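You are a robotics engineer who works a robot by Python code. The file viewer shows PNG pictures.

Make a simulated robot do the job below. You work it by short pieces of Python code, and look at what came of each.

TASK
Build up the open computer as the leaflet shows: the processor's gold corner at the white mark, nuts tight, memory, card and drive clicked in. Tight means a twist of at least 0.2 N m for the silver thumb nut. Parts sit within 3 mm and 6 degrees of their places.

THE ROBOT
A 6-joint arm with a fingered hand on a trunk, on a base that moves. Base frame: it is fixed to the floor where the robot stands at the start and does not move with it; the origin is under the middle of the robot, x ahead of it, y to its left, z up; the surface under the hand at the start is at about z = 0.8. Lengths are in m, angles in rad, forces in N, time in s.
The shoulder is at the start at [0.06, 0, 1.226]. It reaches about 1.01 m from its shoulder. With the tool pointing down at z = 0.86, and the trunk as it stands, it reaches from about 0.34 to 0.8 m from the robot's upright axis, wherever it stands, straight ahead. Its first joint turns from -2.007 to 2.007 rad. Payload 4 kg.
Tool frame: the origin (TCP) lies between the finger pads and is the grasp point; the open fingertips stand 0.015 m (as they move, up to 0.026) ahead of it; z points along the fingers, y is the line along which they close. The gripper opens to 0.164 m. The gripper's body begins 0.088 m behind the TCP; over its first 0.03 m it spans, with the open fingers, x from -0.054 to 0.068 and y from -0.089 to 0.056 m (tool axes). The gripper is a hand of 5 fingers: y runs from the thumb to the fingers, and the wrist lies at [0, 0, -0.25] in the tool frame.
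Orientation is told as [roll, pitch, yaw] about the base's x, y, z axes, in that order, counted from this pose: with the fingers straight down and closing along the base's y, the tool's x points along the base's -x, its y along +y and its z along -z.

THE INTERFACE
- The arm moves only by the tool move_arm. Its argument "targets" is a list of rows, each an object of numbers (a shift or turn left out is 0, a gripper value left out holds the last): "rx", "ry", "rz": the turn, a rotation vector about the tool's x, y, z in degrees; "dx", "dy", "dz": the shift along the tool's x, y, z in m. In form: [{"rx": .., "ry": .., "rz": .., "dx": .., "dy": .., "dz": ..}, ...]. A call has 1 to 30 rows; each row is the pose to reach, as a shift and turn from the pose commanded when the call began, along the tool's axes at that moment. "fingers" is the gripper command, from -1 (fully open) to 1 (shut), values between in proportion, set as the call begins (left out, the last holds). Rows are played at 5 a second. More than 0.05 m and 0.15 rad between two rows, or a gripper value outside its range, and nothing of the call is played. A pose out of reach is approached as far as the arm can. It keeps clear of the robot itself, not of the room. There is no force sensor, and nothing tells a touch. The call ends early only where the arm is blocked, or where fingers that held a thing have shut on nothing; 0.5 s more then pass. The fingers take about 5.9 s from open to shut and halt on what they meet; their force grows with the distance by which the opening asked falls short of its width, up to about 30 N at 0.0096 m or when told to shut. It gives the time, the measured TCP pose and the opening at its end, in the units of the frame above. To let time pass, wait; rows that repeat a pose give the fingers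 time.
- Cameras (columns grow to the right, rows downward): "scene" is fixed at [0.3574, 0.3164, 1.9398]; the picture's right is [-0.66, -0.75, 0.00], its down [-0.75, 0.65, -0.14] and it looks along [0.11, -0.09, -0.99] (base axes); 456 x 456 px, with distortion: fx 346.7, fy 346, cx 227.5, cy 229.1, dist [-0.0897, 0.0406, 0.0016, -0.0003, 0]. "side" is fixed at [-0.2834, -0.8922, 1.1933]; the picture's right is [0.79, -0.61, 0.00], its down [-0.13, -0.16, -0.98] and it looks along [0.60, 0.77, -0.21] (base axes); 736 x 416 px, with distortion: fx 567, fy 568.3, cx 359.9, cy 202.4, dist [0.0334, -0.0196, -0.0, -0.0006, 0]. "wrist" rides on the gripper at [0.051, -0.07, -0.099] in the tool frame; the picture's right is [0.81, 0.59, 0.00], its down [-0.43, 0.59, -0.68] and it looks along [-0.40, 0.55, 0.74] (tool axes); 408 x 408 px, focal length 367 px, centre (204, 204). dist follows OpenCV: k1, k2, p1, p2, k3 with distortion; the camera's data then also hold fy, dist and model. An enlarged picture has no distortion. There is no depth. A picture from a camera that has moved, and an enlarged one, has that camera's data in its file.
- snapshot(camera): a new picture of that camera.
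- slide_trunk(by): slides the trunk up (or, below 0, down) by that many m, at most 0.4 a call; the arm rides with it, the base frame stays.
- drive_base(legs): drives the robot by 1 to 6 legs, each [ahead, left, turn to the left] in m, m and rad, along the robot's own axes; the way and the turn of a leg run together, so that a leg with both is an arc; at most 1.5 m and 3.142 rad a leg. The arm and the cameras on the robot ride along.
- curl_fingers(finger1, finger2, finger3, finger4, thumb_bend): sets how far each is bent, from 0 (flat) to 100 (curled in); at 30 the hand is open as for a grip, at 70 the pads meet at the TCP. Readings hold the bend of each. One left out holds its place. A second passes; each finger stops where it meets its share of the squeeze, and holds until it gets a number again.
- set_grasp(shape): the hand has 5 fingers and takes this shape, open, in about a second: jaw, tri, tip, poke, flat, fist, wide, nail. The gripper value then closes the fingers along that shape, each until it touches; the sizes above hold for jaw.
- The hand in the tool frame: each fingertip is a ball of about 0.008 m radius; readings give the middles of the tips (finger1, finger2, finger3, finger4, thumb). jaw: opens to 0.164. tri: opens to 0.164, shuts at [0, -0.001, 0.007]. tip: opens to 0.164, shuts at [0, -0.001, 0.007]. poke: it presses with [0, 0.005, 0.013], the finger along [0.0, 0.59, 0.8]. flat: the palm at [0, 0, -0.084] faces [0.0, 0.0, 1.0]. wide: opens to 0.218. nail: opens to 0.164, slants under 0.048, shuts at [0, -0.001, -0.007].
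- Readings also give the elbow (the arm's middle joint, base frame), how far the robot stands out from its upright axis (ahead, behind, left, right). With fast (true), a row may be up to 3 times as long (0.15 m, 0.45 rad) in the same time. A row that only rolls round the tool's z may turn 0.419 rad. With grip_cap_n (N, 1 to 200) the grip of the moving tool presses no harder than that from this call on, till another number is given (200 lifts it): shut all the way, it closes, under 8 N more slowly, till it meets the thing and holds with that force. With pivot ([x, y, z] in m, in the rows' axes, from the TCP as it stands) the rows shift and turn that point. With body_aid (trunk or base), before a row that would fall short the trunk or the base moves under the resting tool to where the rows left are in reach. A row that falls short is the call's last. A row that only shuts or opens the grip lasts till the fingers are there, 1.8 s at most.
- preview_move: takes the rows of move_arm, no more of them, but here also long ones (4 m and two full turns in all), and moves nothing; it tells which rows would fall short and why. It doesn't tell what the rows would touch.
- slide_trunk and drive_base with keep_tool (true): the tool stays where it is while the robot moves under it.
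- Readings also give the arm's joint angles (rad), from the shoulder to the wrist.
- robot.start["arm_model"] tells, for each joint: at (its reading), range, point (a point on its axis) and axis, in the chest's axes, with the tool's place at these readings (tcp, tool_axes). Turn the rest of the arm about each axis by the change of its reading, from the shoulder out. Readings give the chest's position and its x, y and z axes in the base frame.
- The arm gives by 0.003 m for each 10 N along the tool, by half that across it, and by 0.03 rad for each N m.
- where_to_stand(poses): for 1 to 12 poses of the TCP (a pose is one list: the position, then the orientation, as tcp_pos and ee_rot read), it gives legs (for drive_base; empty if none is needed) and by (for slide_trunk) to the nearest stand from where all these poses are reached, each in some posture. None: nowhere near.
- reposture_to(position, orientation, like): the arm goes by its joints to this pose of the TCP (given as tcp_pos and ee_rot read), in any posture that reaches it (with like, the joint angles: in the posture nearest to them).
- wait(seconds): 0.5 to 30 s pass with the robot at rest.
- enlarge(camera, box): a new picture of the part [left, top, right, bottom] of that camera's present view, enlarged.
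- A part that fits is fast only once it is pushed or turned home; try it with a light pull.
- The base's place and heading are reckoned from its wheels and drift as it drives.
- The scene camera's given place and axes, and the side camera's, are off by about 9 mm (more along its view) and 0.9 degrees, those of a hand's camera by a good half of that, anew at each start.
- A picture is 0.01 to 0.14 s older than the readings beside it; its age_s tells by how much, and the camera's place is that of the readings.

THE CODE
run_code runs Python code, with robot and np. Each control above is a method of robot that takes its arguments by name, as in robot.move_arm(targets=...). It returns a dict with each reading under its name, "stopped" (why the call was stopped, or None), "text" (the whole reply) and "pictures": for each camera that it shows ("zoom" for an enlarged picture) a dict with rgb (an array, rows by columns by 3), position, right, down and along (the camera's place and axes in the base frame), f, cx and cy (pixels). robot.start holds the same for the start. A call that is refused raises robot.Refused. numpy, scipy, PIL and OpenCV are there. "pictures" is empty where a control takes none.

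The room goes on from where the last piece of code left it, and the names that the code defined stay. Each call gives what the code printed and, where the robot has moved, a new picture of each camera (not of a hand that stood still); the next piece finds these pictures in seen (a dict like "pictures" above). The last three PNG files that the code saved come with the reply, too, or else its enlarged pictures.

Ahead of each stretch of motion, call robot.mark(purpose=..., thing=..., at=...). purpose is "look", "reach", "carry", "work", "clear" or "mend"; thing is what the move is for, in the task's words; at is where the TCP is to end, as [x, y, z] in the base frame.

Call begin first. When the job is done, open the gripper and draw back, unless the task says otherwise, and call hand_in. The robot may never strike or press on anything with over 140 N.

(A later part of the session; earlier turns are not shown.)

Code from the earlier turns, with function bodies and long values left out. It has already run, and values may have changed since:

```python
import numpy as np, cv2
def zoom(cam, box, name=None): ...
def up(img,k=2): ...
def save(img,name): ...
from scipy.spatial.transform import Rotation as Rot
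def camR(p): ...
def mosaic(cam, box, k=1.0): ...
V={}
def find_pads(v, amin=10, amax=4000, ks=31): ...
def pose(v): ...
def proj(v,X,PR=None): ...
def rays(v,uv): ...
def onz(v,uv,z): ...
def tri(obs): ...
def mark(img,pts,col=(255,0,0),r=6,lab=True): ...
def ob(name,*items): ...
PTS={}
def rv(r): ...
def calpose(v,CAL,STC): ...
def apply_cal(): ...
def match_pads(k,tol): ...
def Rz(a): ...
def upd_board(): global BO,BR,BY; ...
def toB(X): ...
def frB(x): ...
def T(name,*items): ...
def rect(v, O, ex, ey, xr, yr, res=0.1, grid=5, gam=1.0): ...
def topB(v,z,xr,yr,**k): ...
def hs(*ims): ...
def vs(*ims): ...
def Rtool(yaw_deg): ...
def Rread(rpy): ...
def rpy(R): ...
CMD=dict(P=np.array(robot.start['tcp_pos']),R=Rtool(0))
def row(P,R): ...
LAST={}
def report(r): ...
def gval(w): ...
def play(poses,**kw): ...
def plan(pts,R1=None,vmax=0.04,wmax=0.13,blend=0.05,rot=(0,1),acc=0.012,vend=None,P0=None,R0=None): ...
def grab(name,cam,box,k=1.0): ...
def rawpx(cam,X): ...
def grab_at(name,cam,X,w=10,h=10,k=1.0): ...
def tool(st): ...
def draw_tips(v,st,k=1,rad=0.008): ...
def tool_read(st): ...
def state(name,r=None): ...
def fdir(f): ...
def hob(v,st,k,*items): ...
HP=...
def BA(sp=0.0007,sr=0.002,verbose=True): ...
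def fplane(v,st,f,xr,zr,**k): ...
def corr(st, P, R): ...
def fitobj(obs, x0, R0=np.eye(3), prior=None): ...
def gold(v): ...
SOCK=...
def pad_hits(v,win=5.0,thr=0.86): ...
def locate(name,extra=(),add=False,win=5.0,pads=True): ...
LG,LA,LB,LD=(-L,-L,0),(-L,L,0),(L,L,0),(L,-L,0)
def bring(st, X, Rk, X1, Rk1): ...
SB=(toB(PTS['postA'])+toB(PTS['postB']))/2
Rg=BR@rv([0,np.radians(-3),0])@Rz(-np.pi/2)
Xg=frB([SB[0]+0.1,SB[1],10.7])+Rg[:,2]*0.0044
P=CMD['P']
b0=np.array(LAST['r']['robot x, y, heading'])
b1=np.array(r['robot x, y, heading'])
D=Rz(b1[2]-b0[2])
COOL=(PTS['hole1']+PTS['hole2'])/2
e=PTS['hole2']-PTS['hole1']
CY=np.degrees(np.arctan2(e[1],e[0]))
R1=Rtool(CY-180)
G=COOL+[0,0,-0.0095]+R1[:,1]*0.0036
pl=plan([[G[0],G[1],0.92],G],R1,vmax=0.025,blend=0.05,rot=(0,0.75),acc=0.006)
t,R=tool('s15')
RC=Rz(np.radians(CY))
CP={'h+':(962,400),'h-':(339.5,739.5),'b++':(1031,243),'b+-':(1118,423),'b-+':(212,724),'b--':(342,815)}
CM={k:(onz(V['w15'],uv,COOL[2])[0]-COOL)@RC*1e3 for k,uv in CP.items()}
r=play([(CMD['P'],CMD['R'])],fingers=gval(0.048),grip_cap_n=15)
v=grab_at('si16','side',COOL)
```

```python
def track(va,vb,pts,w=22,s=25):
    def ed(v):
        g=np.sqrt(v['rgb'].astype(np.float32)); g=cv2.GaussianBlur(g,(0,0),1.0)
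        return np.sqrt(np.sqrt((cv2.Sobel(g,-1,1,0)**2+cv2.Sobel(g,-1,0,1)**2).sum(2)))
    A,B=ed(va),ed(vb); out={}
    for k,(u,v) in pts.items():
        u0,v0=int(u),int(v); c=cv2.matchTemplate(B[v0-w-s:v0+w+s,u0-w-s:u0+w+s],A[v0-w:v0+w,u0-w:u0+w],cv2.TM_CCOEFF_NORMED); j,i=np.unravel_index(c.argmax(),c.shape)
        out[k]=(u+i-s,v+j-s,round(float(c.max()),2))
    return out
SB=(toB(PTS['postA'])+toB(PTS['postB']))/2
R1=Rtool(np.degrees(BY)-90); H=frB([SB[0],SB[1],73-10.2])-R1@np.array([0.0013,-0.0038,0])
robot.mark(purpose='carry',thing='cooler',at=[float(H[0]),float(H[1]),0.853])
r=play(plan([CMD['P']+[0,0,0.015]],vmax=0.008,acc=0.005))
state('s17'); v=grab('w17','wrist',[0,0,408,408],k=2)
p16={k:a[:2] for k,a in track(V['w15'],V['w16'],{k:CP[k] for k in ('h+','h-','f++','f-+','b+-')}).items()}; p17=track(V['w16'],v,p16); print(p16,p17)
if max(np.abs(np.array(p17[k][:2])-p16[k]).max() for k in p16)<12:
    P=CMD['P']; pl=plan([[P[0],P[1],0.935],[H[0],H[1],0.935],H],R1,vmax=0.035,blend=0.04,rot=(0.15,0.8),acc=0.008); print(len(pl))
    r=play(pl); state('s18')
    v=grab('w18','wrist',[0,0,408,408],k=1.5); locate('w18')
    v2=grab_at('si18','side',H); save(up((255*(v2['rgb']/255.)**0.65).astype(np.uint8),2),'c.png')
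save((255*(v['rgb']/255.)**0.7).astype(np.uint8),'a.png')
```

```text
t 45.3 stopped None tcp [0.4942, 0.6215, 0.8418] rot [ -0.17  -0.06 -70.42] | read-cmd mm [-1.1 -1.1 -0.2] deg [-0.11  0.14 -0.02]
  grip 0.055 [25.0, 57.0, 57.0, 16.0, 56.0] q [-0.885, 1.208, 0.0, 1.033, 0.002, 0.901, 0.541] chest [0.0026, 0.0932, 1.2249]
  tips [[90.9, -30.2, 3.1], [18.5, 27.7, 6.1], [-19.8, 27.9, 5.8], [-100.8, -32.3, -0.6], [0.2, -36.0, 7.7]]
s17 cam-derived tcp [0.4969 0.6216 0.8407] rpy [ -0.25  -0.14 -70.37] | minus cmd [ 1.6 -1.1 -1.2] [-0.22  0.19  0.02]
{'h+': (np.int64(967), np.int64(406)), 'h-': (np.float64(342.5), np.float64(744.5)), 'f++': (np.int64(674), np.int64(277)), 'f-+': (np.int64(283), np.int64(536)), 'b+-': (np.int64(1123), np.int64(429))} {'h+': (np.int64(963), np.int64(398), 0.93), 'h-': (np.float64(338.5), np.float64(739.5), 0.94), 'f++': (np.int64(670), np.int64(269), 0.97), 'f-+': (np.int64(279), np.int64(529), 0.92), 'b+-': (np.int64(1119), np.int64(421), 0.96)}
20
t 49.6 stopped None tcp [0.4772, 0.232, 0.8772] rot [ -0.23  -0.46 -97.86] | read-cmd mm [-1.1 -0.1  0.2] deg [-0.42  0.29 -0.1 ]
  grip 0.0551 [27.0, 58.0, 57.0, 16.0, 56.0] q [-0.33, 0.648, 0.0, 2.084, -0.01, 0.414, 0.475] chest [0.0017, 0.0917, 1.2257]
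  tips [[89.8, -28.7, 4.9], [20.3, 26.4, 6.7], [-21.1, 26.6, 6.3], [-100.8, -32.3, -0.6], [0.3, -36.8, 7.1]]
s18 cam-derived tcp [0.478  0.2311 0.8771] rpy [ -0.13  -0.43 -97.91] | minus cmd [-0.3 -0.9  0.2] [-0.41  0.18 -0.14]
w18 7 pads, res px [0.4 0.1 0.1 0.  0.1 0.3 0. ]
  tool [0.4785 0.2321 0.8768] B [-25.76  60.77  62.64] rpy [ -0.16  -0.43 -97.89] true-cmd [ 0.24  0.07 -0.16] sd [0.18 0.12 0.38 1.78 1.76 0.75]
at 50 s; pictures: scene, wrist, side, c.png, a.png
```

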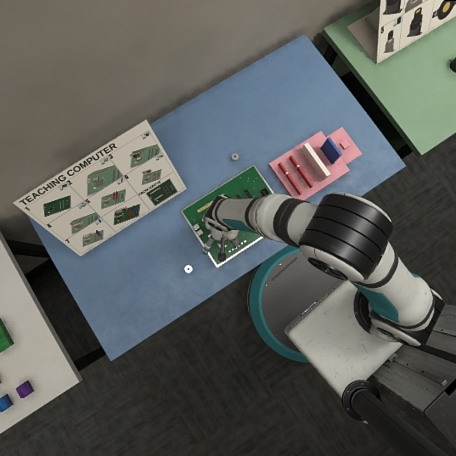

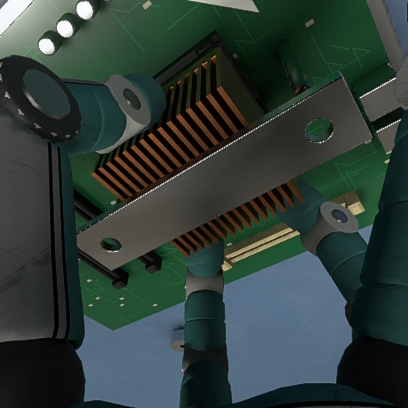

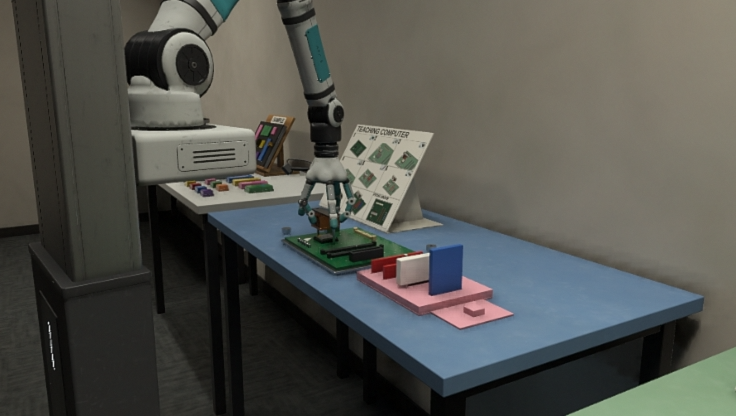

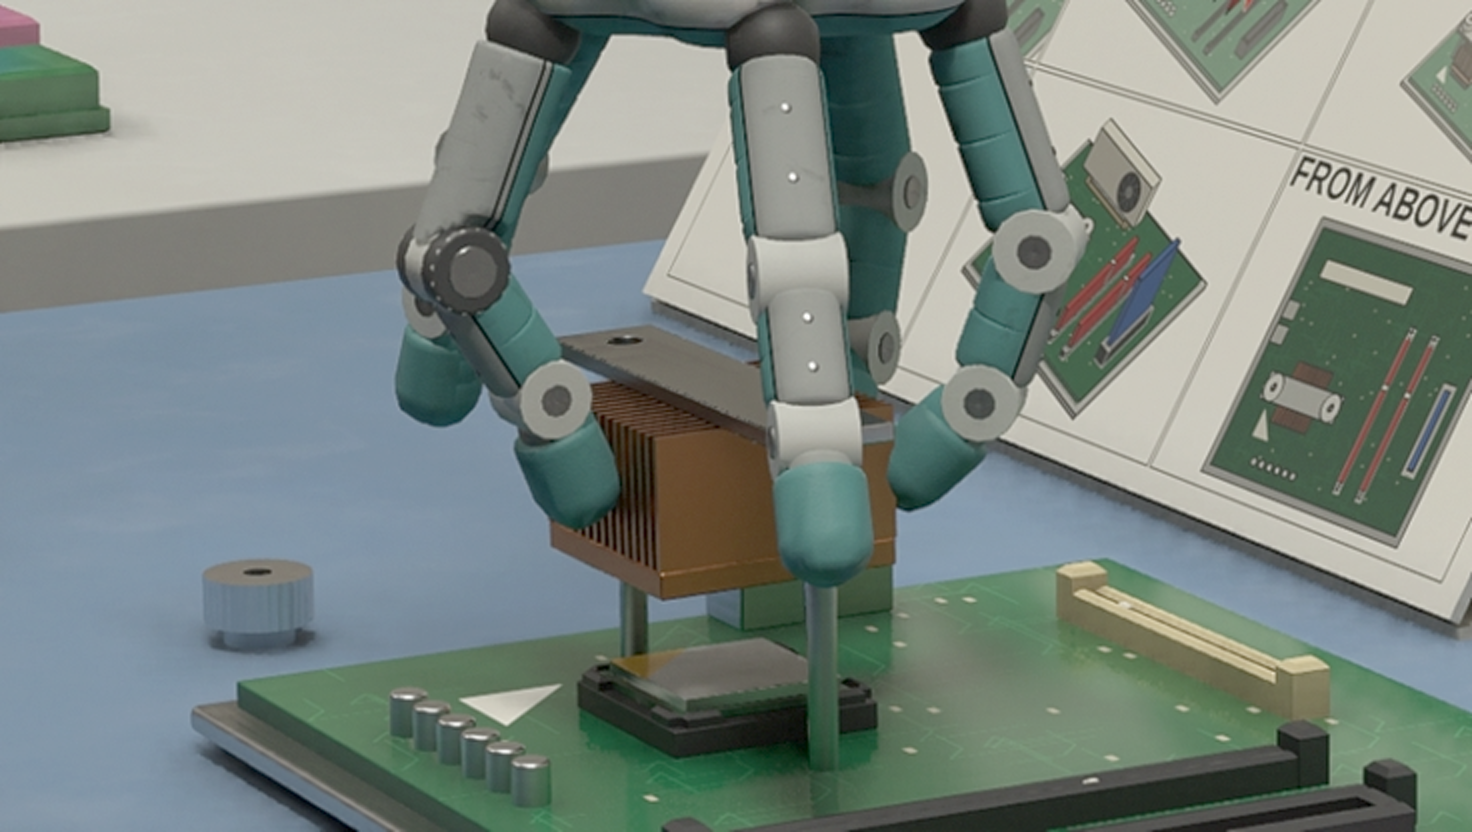

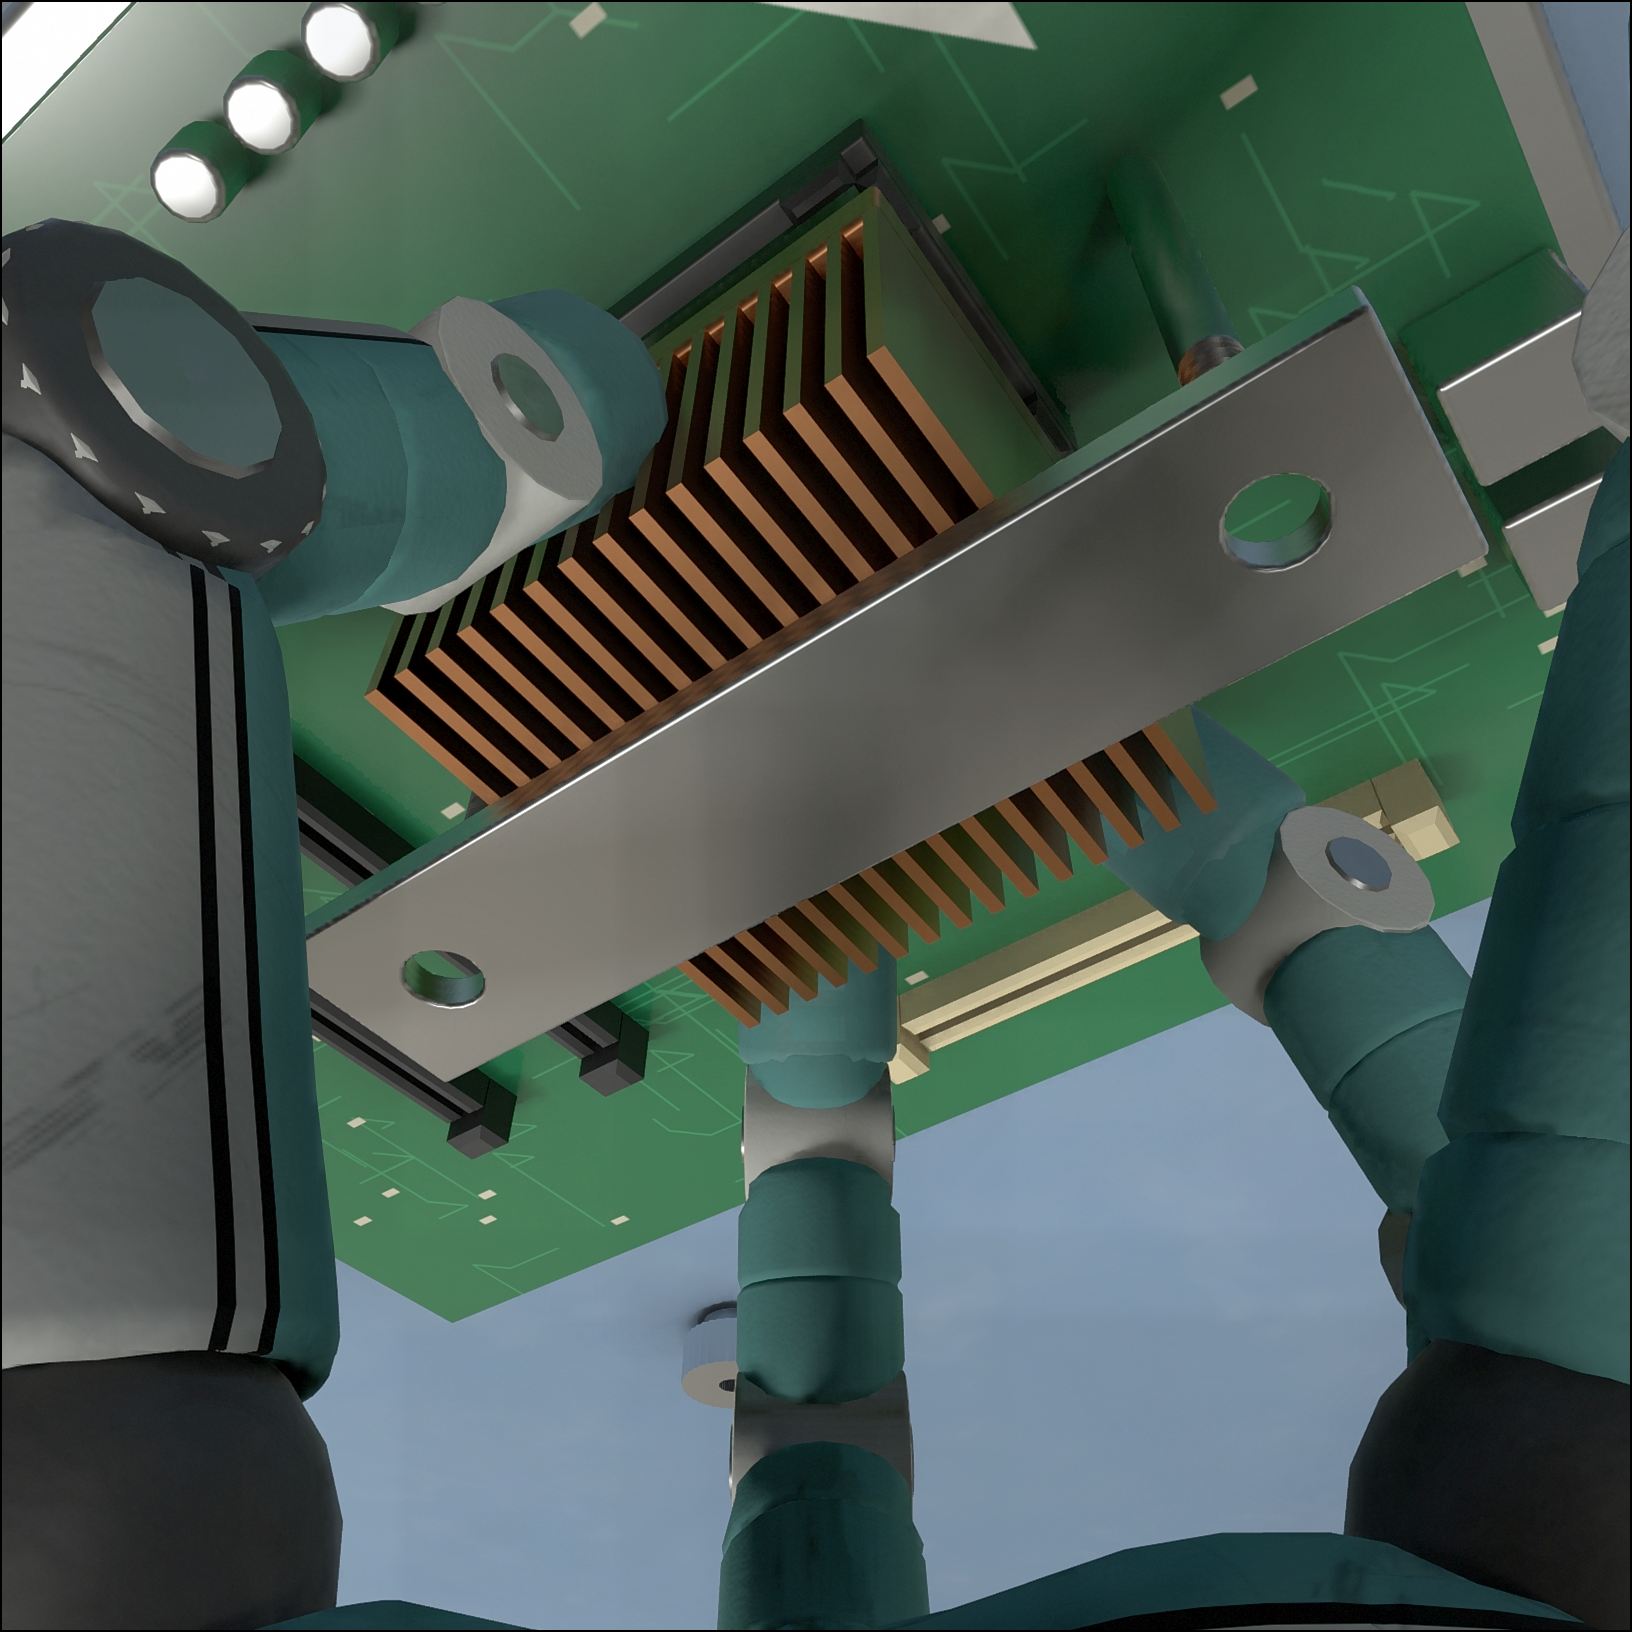

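```python
c18={'h+':(1277,521.5),'h-':(443.5,979),'b++':(1369,309),'b+-':(1488,552),'b--':(446,1081),'f++':(884,346),'f-+':(364,696),'f+-':(1217,807),'f--':(750,1029),'g++':(876,186)}
sobs=[(CM['h+'],'si18',(624/2,340/2)),((-27,27,-38),'si18',(666/2,598/2)),(CM['f-+'],'si18',(659/2,436/2))]
X,Rk=fitobj([(CM[k],'w18',u) for k,u in c18.items()],H,Rz(BY+np.pi/2))
X,Rk=fitobj([(CM[k],'w18',u) for k,u in c18.items()]+sobs,H,Rz(BY+np.pi/2))
print(toB(X+Rk@CM['h+']*1e-3),toB(PTS['postA']),toB(X+Rk@CM['h-']*1e-3),toB(PTS['postB']))
```

```text
fit [0.4735 0.2343 0.8866] B [-31.06  62.28  72.42] rpy [-0.7   0.29 82.15] res [0.2 0.1 0.6 0.7 0.7 0.5 0.6 0.4 0.5 0.8]
fit [0.4736 0.2344 0.8868] B [-31.    62.3   72.61] rpy [-0.64  0.34 82.28] res [0.4 1.3 0.5 0.8 2.  1.2 0.8 1.  0.6 1.3 1.5 5.6 4.2]
[-31.0392 106.1664  72.3567] [-29.737  105.9054  61.0535] [-30.9694  18.4355  72.8702] [-29.8321  18.0278  61.0597]
at 50 s; pictures: none, as the robot has not moved
```

```python
Xg=frB([SB[0],SB[1],48.6]); Rg=Rz(BY+np.pi/2)
Pc,Rc=bring('s18',X,Rk,Xg,Rg); print(Pc,rpy(Rc))
z0=CMD['P'][2]-Pc[2]
pl=[(Pc+[0,0,z0-d*1e-3],Rc) for d in (1.5,4,6.5,9,12,15.5,19,22)]+[(Pc,Rc)]
r=play(pl); state('s19')
v=grab('w19','wrist',[0,0,408,408],k=1.5); locate('w19')
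v2=grab_at('si19','side',H); save(up((255*(v2['rgb']/255.)**0.65).astype(np.uint8),2),'c.png')
save((255*(v['rgb']/255.)**0.7).astype(np.uint8)[100:1200,250:1600],'a.png')
tr=track(V['w18'],v,{k:c18[k] for k in ('b++','b--','f++','f-+','f+-','f--')}); print(tr)
X,Rk=fitobj([(CM[k],'w19',u[:2]) for k,u in tr.items() if u[2]>.7],Xg,Rg)
```

```text
[0.4794 0.2316 0.8529] [ -0.6396   0.3348 -97.8114]
t 51.7 stopped None tcp [0.4782, 0.2303, 0.8536] rot [ -0.92  -0.11 -97.8 ] | read-cmd mm [-1.2 -1.3  0.7] deg [-0.41  0.34  0.01]
  grip 0.0548 [27.0, 57.0, 57.0, 16.0, 56.0] q [-0.321, 0.714, 0.0, 2.058, 0.017, 0.384, 0.44] chest [0.0018, 0.0917, 1.2257]
  tips [[89.8, -28.7, 4.9], [20.0, 26.7, 7.2], [-21.1, 26.6, 6.3], [-100.8, -32.3, -0.6], [0.3, -36.8, 7.1]]
s19 cam-derived tcp [0.4792 0.2293 0.8516] rpy [ -0.86  -0.17 -97.81] | minus cmd [-0.2 -2.3 -1.3] [-0.47  0.28 -0.  ]
w19 11 pads, res px [0.3 0.  0.1 0.1 0.1 0.2 0.1 0.3 0.2 0.2 0.2]
  tool [0.4794 0.231  0.8532] B [-24.75  59.77  39.02] rpy [ -0.93  -0.05 -97.74] true-cmd [ 0.05 -0.63  0.3 ] sd [0.07 0.05 0.11 0.61 1.23 0.35]
{'b++': (np.int64(1368), np.int64(306), 0.94), 'b--': (np.int64(470), np.int64(1071), 0.64), 'f++': (np.int64(883), np.int64(346), 0.98), 'f-+': (np.int64(364), np.int64(698), 0.97), 'f+-': (np.int64(1218), np.int64(805), 0.96), 'f--': (np.int64(752), np.int64(1029), 0.92)}
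fit [0.4745 0.2332 0.8631] B [-29.86  61.26  48.9 ] rpy [ 0.3   0.06 82.53] res [0.5 0.5 0.1 0.3 0.3]
at 52 s; pictures: scene, wrist, side, c.png, a.png
```

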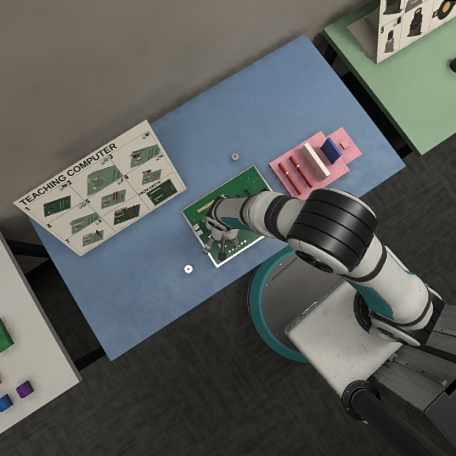

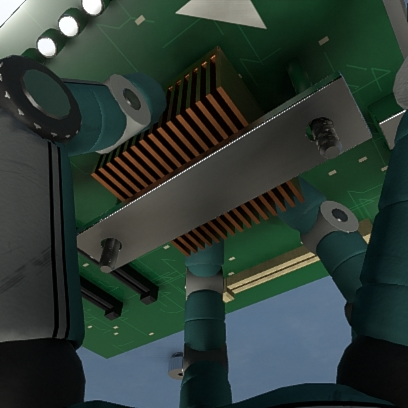

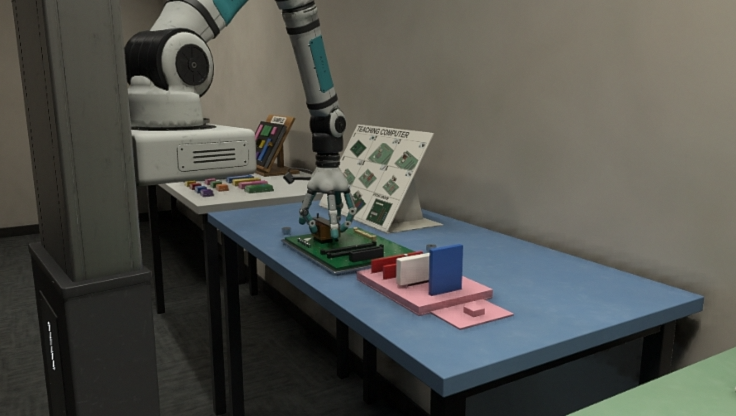

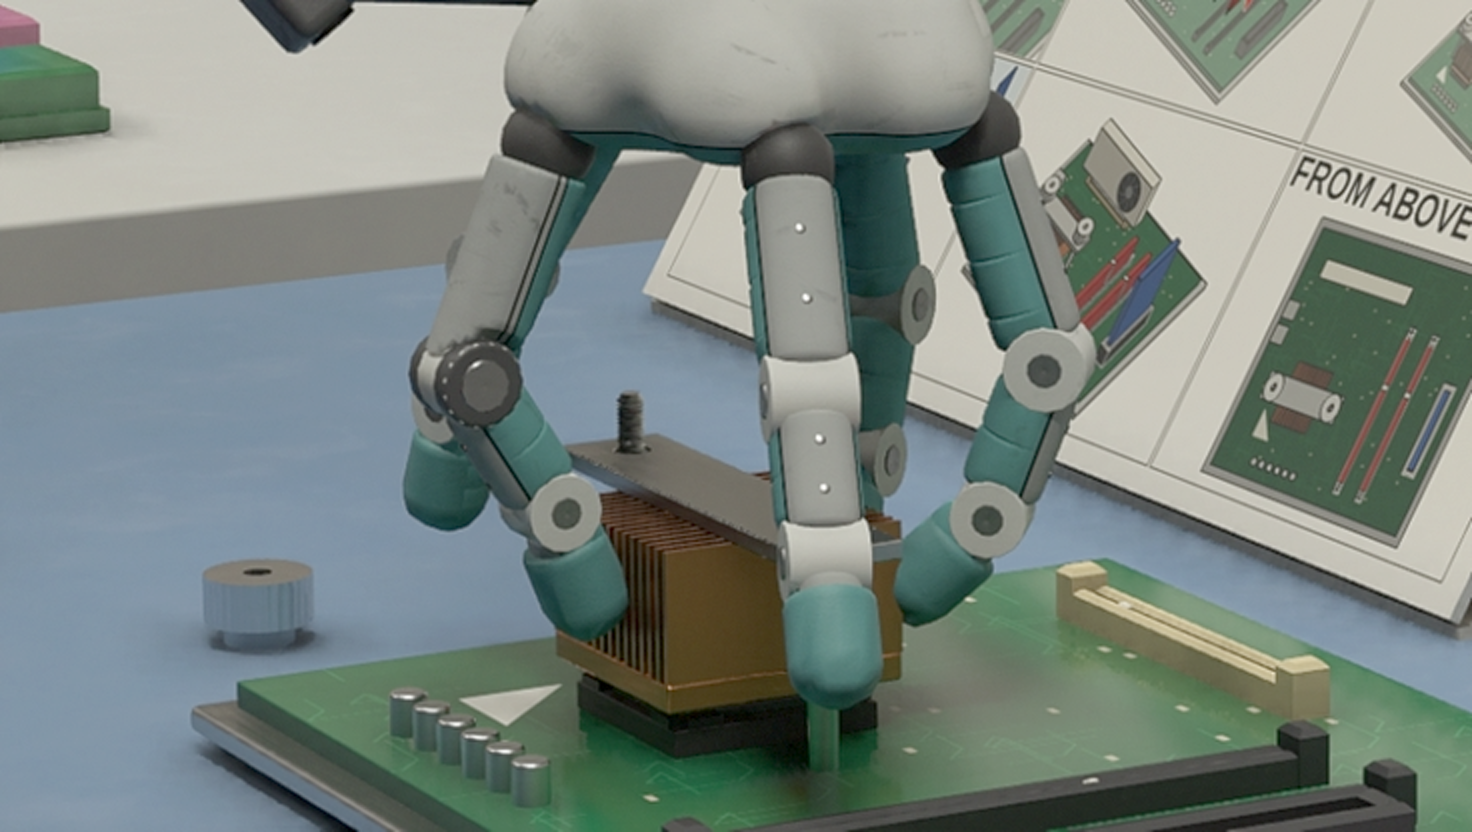

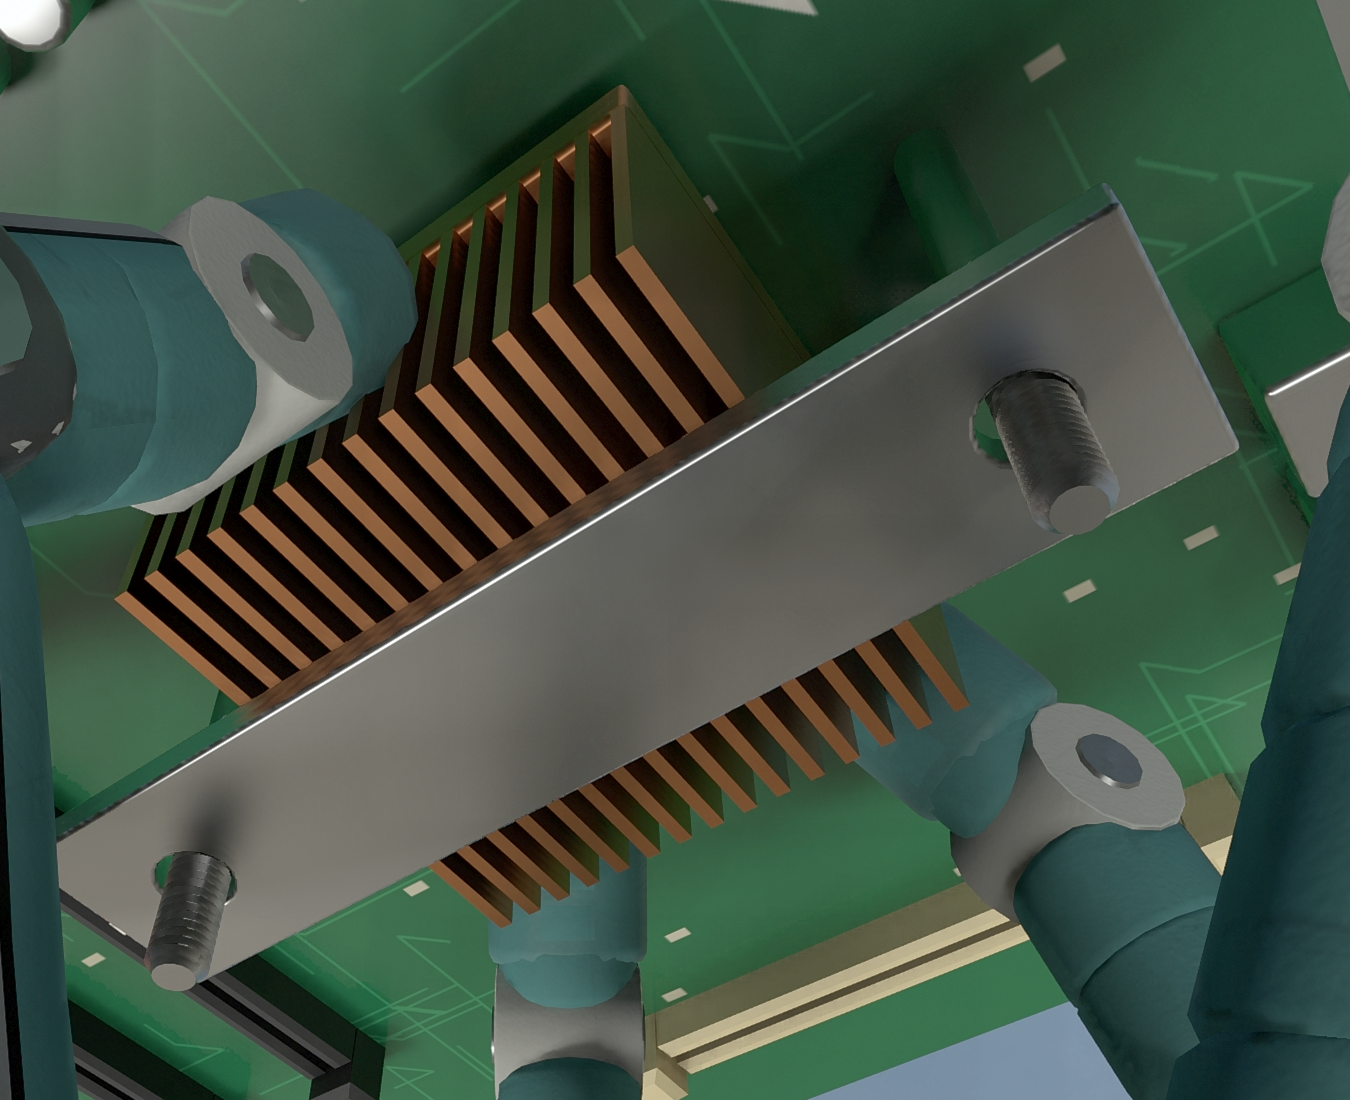

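```python
def play(poses,**kw):
    rows=[row(P,R) for P,R in poses]; prev=np.zeros(3)
    for w in rows:
        a=np.array([w['rx'],w['ry'],w['rz']]); n=np.linalg.norm(a)
        if n>1e-6:
            b=a*(1-360/n)
            if np.linalg.norm(b-prev)<np.linalg.norm(a-prev): a=b
        a=np.where(np.abs(a)<1e-7,0,a); w['rx'],w['ry'],w['rz']=map(float,a); prev=a
        for k in ('dx','dy','dz'):
            if abs(w[k])<1e-9: w[k]=0.0
    r=robot.move_arm(targets=rows,**kw)
    CMD['P']=np.array(poses[-1][0],float); CMD['R']=poses[-1][1].copy()
    report(r)
    if r['stopped']: print(r['text'])
    return r
def plan(pts,R1=None,vmax=0.04,wmax=0.14,blend=0.05,rot=(0,1),acc=0.012,P0=None,R0=None,longway=False,nmin=1):
    P0=CMD['P'] if P0 is None else P0; R0=CMD['R'] if R0 is None else R0
    R1=R0 if R1 is None else R1
    W=[np.array(P0,float)]+[np.array(p,float) for p in pts]; D=[W[0]]
    def line(a,b): return list(a+(b-a)*np.linspace(0,1,60)[1:,None])
    for i in range(1,len(W)-1):
        a,b,c=W[i-1:i+2]; la,lc=np.linalg.norm(a-b),np.linalg.norm(c-b)
        p=b+(a-b)*min(blend/la,.5); q=b+(c-b)*min(blend/lc,.5)
        D+=line(D[-1],p); t=np.linspace(0,1,40)[1:,None]; D+=list((1-t)**2*p+2*t*(1-t)*b+t*t*q)
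    D+=line(D[-1],W[-1]); D=np.array(D)
    s=np.r_[0,np.cumsum(np.linalg.norm(np.diff(D,axis=0),axis=1)+1e-12)]; L=s[-1]
    w=Rot.from_matrix(R0.T@R1).as_rotvec()
    if longway: w=w*(1-2*np.pi/np.linalg.norm(w))
    for n in range(nmin,200):
        m=np.arange(n)+.5; ramp=max(1e-6,min(n/2,vmax/acc)); v=np.minimum(1,np.minimum(m,n-m)/ramp); u=np.cumsum(v)/v.sum()
        g=np.clip((u-rot[0])/(rot[1]-rot[0]),0,1)
        if np.diff(np.r_[0,u]).max()*L<=vmax and np.diff(np.r_[0,g]).max()*np.linalg.norm(w)<=wmax and np.abs(np.diff(np.r_[0,0,u,1],2)).max()*L<=acc*1.05: break
    return [(np.array([np.interp(a*L,s,D[:,j]) for j in range(3)]),R0@rv(w*b)) for a,b in zip(u,g)]
P=CMD['P'].copy()
robot.mark(purpose='clear',thing='cooler',at=[float(P[0]),float(P[1]),0.915])
r=play([(P+[0,0,-0.0003],CMD['R'])]*4+plan([[P[0],P[1],0.915]],vmax=0.02,acc=0.007),fingers=gval(0.10))
N1=PTS['nut1']; H=N1+[0,0,0.03]; print(N1)
robot.mark(purpose='reach',thing='silver thumb nut',at=[float(N1[0]),float(N1[1]),0.818])
report(robot.set_grasp(shape='jaw'))
pl=plan([[H[0],H[1],0.915],H],Rtool(100),vmax=0.02,acc=0.008,blend=0.03,longway=True); print(len(pl))
r=play(pl,fingers=gval(0.036)); state('s20')
save(grab('w20','wrist',[0,0,408,408],k=2)['rgb'],'b.png')
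v=grab_at('si20','side',N1+[0.04,-0.04,0.03]); save(up((255*(v['rgb']/255.)**0.65).astype(np.uint8),2),'c.png')
```

```text
t 55.5 stopped None tcp [0.4785, 0.231, 0.9172] rot [ -0.8   0.  -97.8] | read-cmd mm [-0.9 -0.6  2.2] deg [-0.31  0.21  0.01]
  grip 0.1009 [0.0, 46.0, 46.0, 0.0, 46.0] q [-0.321, 0.555, 0.0, 2.096, 0.014, 0.503, 0.443] chest [0.0012, 0.0915, 1.2257]
  tips [[112.2, -36.4, -10.3], [34.4, 46.7, 6.9], [-34.0, 47.1, 6.8], [-111.1, -36.1, -9.2], [0.7, -58.1, 7.6]]
[0.461  0.4024 0.8142]
t 56.4 stopped None tcp [0.4785, 0.231, 0.9168] rot [ -0.92  -0.11 -97.8 ] | read-cmd mm [-0.9 -0.6  1.8] deg [-0.41  0.34  0.01]
  grip 0.1604 [30.0, 30.0, 30.0, 29.0, 31.0] q [-0.321, 0.555, 0.0, 2.096, 0.014, 0.503, 0.443] chest [0.0013, 0.0916, 1.2257]
  tips [[84.5, -27.7, 6.7], [52.7, 72.7, 6.6], [-53.5, 71.9, 6.8], [-86.1, -28.1, 7.5], [0.2, -89.0, 6.9]]
28
t 62.4 stopped None tcp [0.4599, 0.4034, 0.8437] rot [ 0.29  0.11 99.69] | read-cmd mm [-1.1  1.  -0.5] deg [-0.16  0.26 -0.31]
  grip 0.0369 [62.0, 61.0, 61.0, 62.0, 61.0] q [-0.663, 0.826, 0.0, 1.838, 0.003, 0.482, -2.655] chest [0.0016, 0.0932, 1.2264]
  tips [[23.7, -8.6, 6.0], [15.1, 20.9, 6.8], [-15.2, 21.1, 6.2], [-24.4, -8.3, 6.7], [0.0, -26.0, 6.8]]
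s20 cam-derived tcp [0.4589 0.4027 0.8445] rpy [ 0.26  0.15 99.77] | minus cmd [-2.1  0.3  0.3] [-0.19  0.23 -0.23]
at 62 s; pictures: scene, wrist, side, b.png, c.png
```

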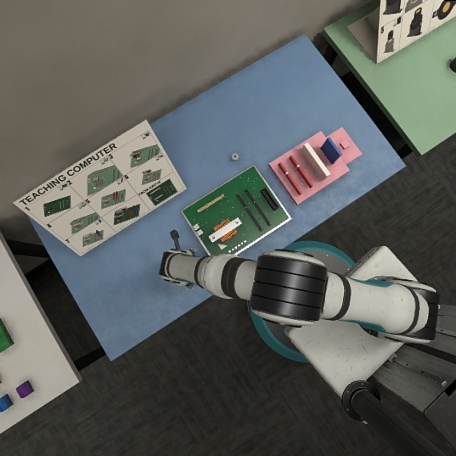

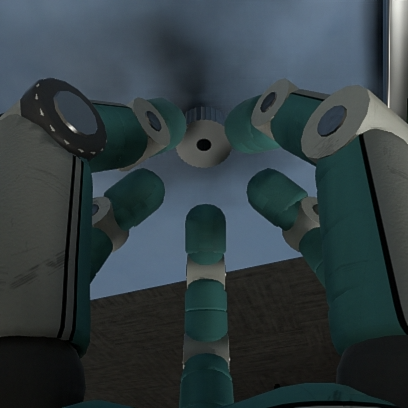

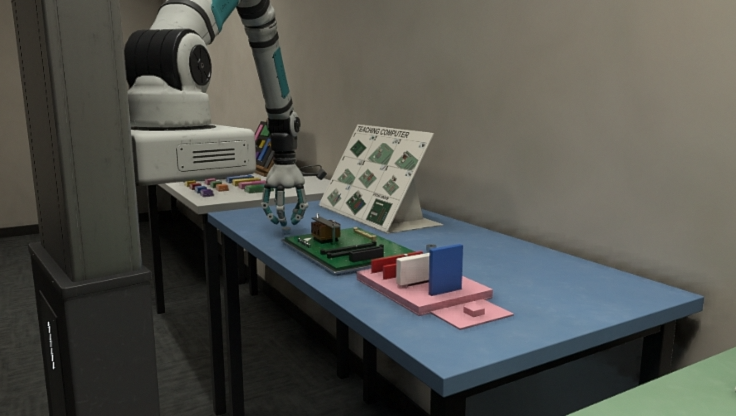

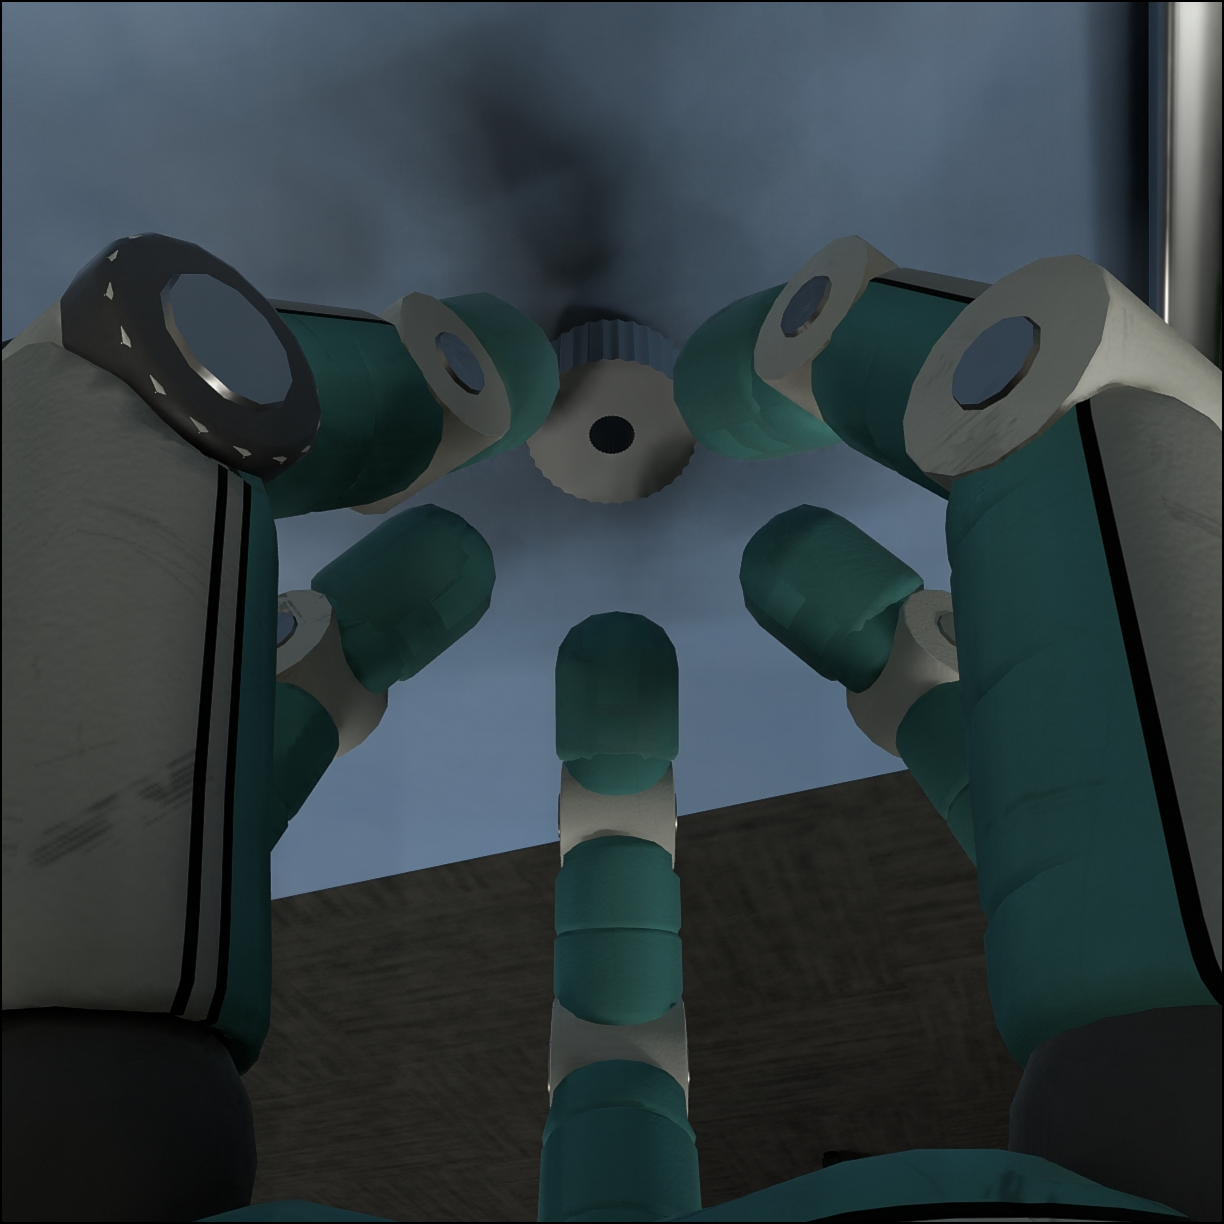

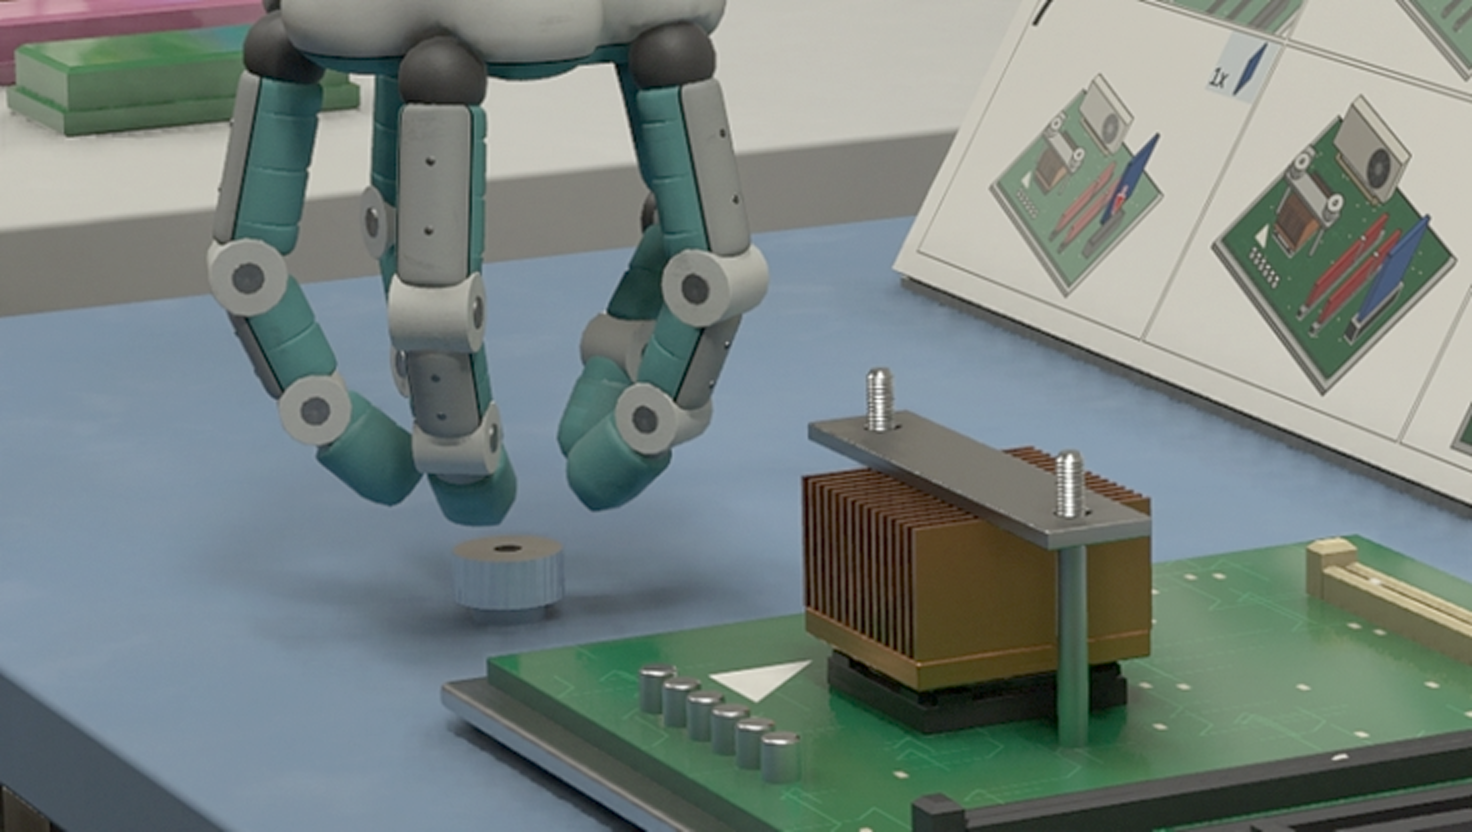

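```python
ob('nut1',('w20',611.5,434.5,1))
hob('si20','s20',2,(3,'k2',247,279),(3,'k3',315,411),(1,'k2',694,288),(1,'k3',644,420),(2,'k2',478,311),(2,'k3',494,438),(4,'k2',372,222))
hob('w20','s20',1,(1,'k3',803,307),(1,'k2',992,362))
HP.update(k2r=.057,k2z=-.037,k3r=.043,k3z=-.006)
locate('w14',add=True); locate('w19',[('postA',(1330,610)),('postB',(424,1076))],add=True)
BA(sp=0.001)
t,R=tool('s20'); N1=PTS['nut1']; print(t,rpy(R),(t-CMD['P'])*1e3,N1,(N1-t)@R*1e3)
d=N1-V['si0']['P']; d[2]=0; d/=np.linalg.norm(d); ex=np.array([d[1],-d[0],0]); ez=np.array([0,0,1.])
save(hs(rect(V['w20'],N1,BR[:,0],BR[:,1],(-16,16),(-16,16),res=.06,grid=4),rect(V['si19'],N1,ex,ez,(-16,16),(-24,8),res=.06,grid=4,gam=.6),rect(V['si20'],PTS['postA'],ex,ez,(-16,16),(-24,8),res=.06,grid=4)),'a.png')
```

```text
w14 17 pads, res px [0.1 0.3 0.1 0.  0.1 0.1 0.2 0.1 0.2 0.2 0.  0.1 0.1 0.2 0.3 0.2 0.3]
  tool [0.4788 0.325  0.9255] B [-38.1  152.82 111.37] rpy [ -0.24  -0.15 -95.23] true-cmd [1.68 1.91 0.53] sd [0.18 0.13 0.22 0.94 1.26 0.61]
w19 11 pads, res px [0.3 0.1 0.1 0.1 0.  0.2 0.2 0.4 0.1 0.2 0.1 0.3 0.6]
  tool [0.4794 0.231  0.8532] B [-24.77  59.77  39.07] rpy [ -0.94  -0.04 -97.74] true-cmd [ 0.02 -0.62  0.35] sd [0.04 0.03 0.06 0.42 0.6  0.3 ]
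scene [-0.0048  0.0069 -0.0001 -0.0018 -0.0018 -0.0038] sd [0.0011 0.0009 0.0014 0.0007 0.0009 0.0009]
side [-0.0015  0.0044 -0.0061  0.0057 -0.0046  0.0013] sd [0.0011 0.0006 0.0016 0.0003 0.0009 0.0003]
wrist [-0.001   0.002  -0.006  -0.0038  0.0012  0.003 ] sd [0.0002 0.0003 0.0003 0.0008 0.0009 0.0008]
zb 0.8140319271002595 0.0004864446762186822 board [212.9111 282.9724  -0.0004] [0.4955 0.1684 0.814 ] -7.748918740710867
s0 [-0.4089 -0.1377  0.2975 -1.5578 -0.7175  0.2126]
s1 [-0.5137 -0.4897 -0.6824  0.2655 -0.3649  0.3047]
s11 [ 1.1896 -0.6792  0.3486  0.4392 -0.3409  0.1362]
s14 [-0.2635  0.0293  0.5308 -0.36    0.202   1.2577]
s19 [-0.0167  1.4674  1.3397  1.8522  0.6982  1.05  ]
s2 [-0.9608  0.9749  0.1847  0.2633 -0.5994 -0.6673]
s20 [ 1.3878 -0.9371 -0.9921 -0.1808 -0.1524  0.585 ]
s6 [ 0.1402 -0.3172 -0.9832  1.8112 -1.0942 -0.3353]
s7 [-0.2156  0.094   0.0978  1.2919 -2.3685  1.6493]
{'g2r': np.float64(62.2), 'g2z': np.float64(-39.7), 'g3r': np.float64(50.6), 'g3z': np.float64(-7.2), 'f2r': np.float64(82.6), 'f2z': np.float64(-52.9), 'f3r': np.float64(105.2), 'f3z': np.float64(-27.6), 'o2r': np.float64(74.8), 'o2z': np.float64(-45.4), 'o3r': np.float64(86.2), 'o3z': np.float64(-13.4), 'w2': np.float64(8.8), 'w3': np.float64(8.1), 'wt2': np.float64(9.7), 'wt3': np.float64(8.6), 't2r': np.float64(63.7), 't2z': np.float64(-40.2), 't3r': np.float64(44.7), 't3z': np.float64(-11.9), 'n2r': np.float64(69.8), 'n2z': np.float64(-43.3), 'n3r': np.float64(52.2), 'n3z': np.float64(-13.5), 'm2r': np.float64(69.4), 'm2z': np.float64(-43.2), 'm3r': np.float64(52.9), 'm3z': np.float64(-13.7), 'k2r': np.float64(55.7), 'k2z': np.float64(-37.5), 'k3r': np.float64(41.8), 'k3z': np.float64(-6.4)}
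[0.1 0.7 0.8 0.4 0.6 1.1 0.6 0.2 0.8 0.4 0.5 0.9 1.6 0.6 0.3 0.3 1.8 2.  0.8 0.4 0.6 0.2 1.5 1.9 0.9 0.8 1.5 2.7 1.8 2.6 0.1 0.5 0.8 0.8 0.5 0.4 0.3 0.1 0.3
 2.  0.5 0.7 0.9 0.4 1.3 0.5 0.5 0.1 0.6 0.4 0.2 1.9 0.9 6.4 2.  1.4 1.2 0.1 0.3 1.2 0.9 0.3 0.9 0.9 0.1 0.3]
w_sock 5 rms 0.68 max 1.12 b_trix; w1 12 rms 0.97 max 2.29 drv_f; w6 5 rms 0.91 max 1.14 foam2; si6 4 rms 1.05 max 1.49 cpu2_a; sc6 2 rms 1.06 max 1.27 cpu2_b; w7 5 rms 1.48 max 2.78 cpu2_a; w11 16 rms 0.34 max 1.14 nut2; 
[0.4602 0.4018 0.8435] [ 0.2556  0.1615 99.8049] [-0.7557 -0.6058 -0.7373] [0.4605 0.4023 0.8142] [-0.5988 -0.4668 29.3397]
at 62 s; pictures: a.png
```

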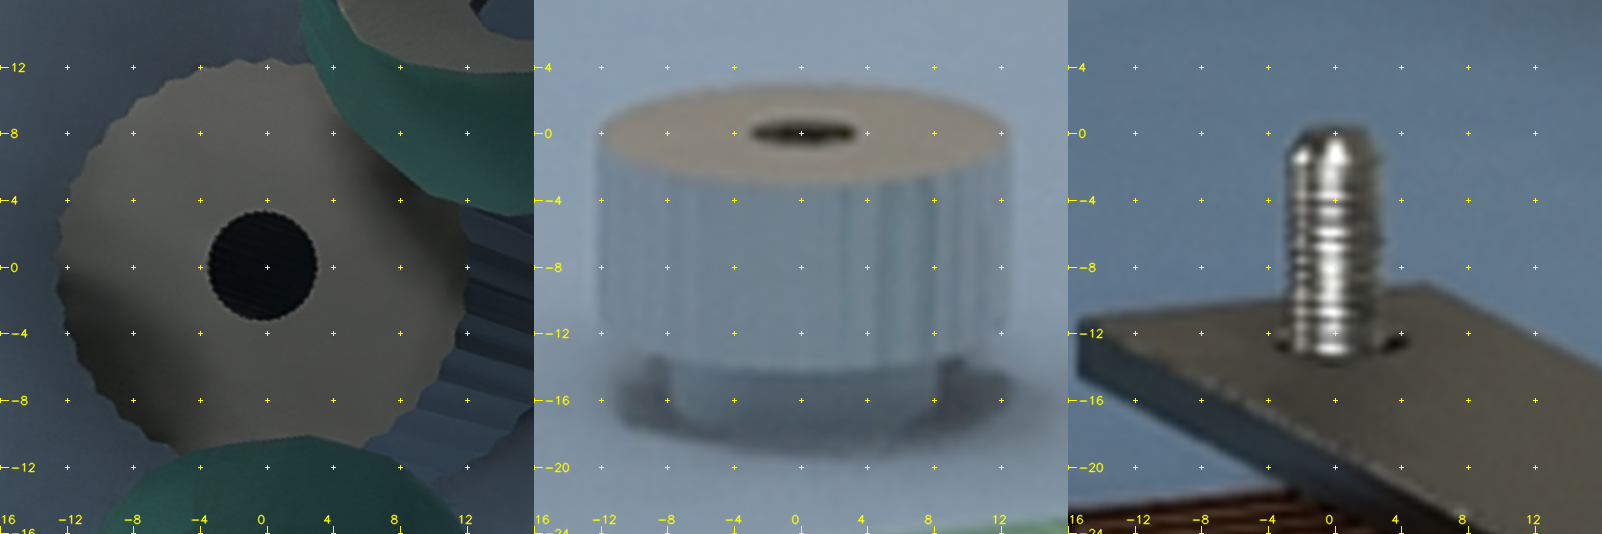

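```python
G=N1+[0,0,0.0018]; Pc,Rc=corr('s20',G,Rtool(100)); Rc=CMD['R']
r=play(plan([Pc],Rc,vmax=0.01,acc=0.005))
r=play([(CMD['P'],CMD['R'])],fingers=gval(0.012),grip_cap_n=15); state('s21')
v=grab('w21','wrist',[104,104,304,304],k=1.5); save((255*(v['rgb']/255.)**0.6).astype(np.uint8),'b.png')
v=grab_at('si21','side',N1+[0.04,-0.04,0.03]); save(up((255*(v['rgb']/255.)**0.6).astype(np.uint8)[120:360,80:430],3),'c.png')
```

```text
t 63.7 stopped None tcp [0.4594, 0.4019, 0.8173] rot [ 0.29  0.11 99.58] | read-cmd mm [-1.8 -1.   0.6] deg [-0.16  0.26 -0.42]
  grip 0.0369 [62.0, 61.0, 61.0, 62.0, 61.0] q [-0.661, 0.89, 0.0, 1.812, 0.003, 0.445, -2.655] chest [0.0016, 0.0932, 1.2264]
  tips [[23.7, -8.6, 6.0], [15.1, 20.9, 6.8], [-15.2, 21.1, 6.2], [-24.4, -8.3, 6.7], [0.0, -26.0, 6.8]]
t 64.7 stopped None tcp [0.4597, 0.402, 0.8171] rot [ 0.29  0.11 99.58] | read-cmd mm [-1.5 -0.9  0.4] deg [-0.16  0.26 -0.42]
  grip 0.0247 [66.0, 67.0, 66.0, 66.0, 64.0] q [-0.661, 0.89, 0.0, 1.81, 0.003, 0.445, -2.655] chest [0.0016, 0.0931, 1.2264]
  tips [[16.1, -4.6, 4.7], [9.7, 12.8, 5.2], [-9.7, 14.1, 4.7], [-16.9, -4.8, 4.8], [-0.3, -16.8, 4.8]]
s21 cam-derived tcp [0.4592 0.402  0.8159] rpy [ 0.26  0.09 99.66] | minus cmd [-2.  -1.  -0.8] [-0.13  0.24 -0.34]
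at 65 s; pictures: scene, wrist, side, b.png, c.png
```

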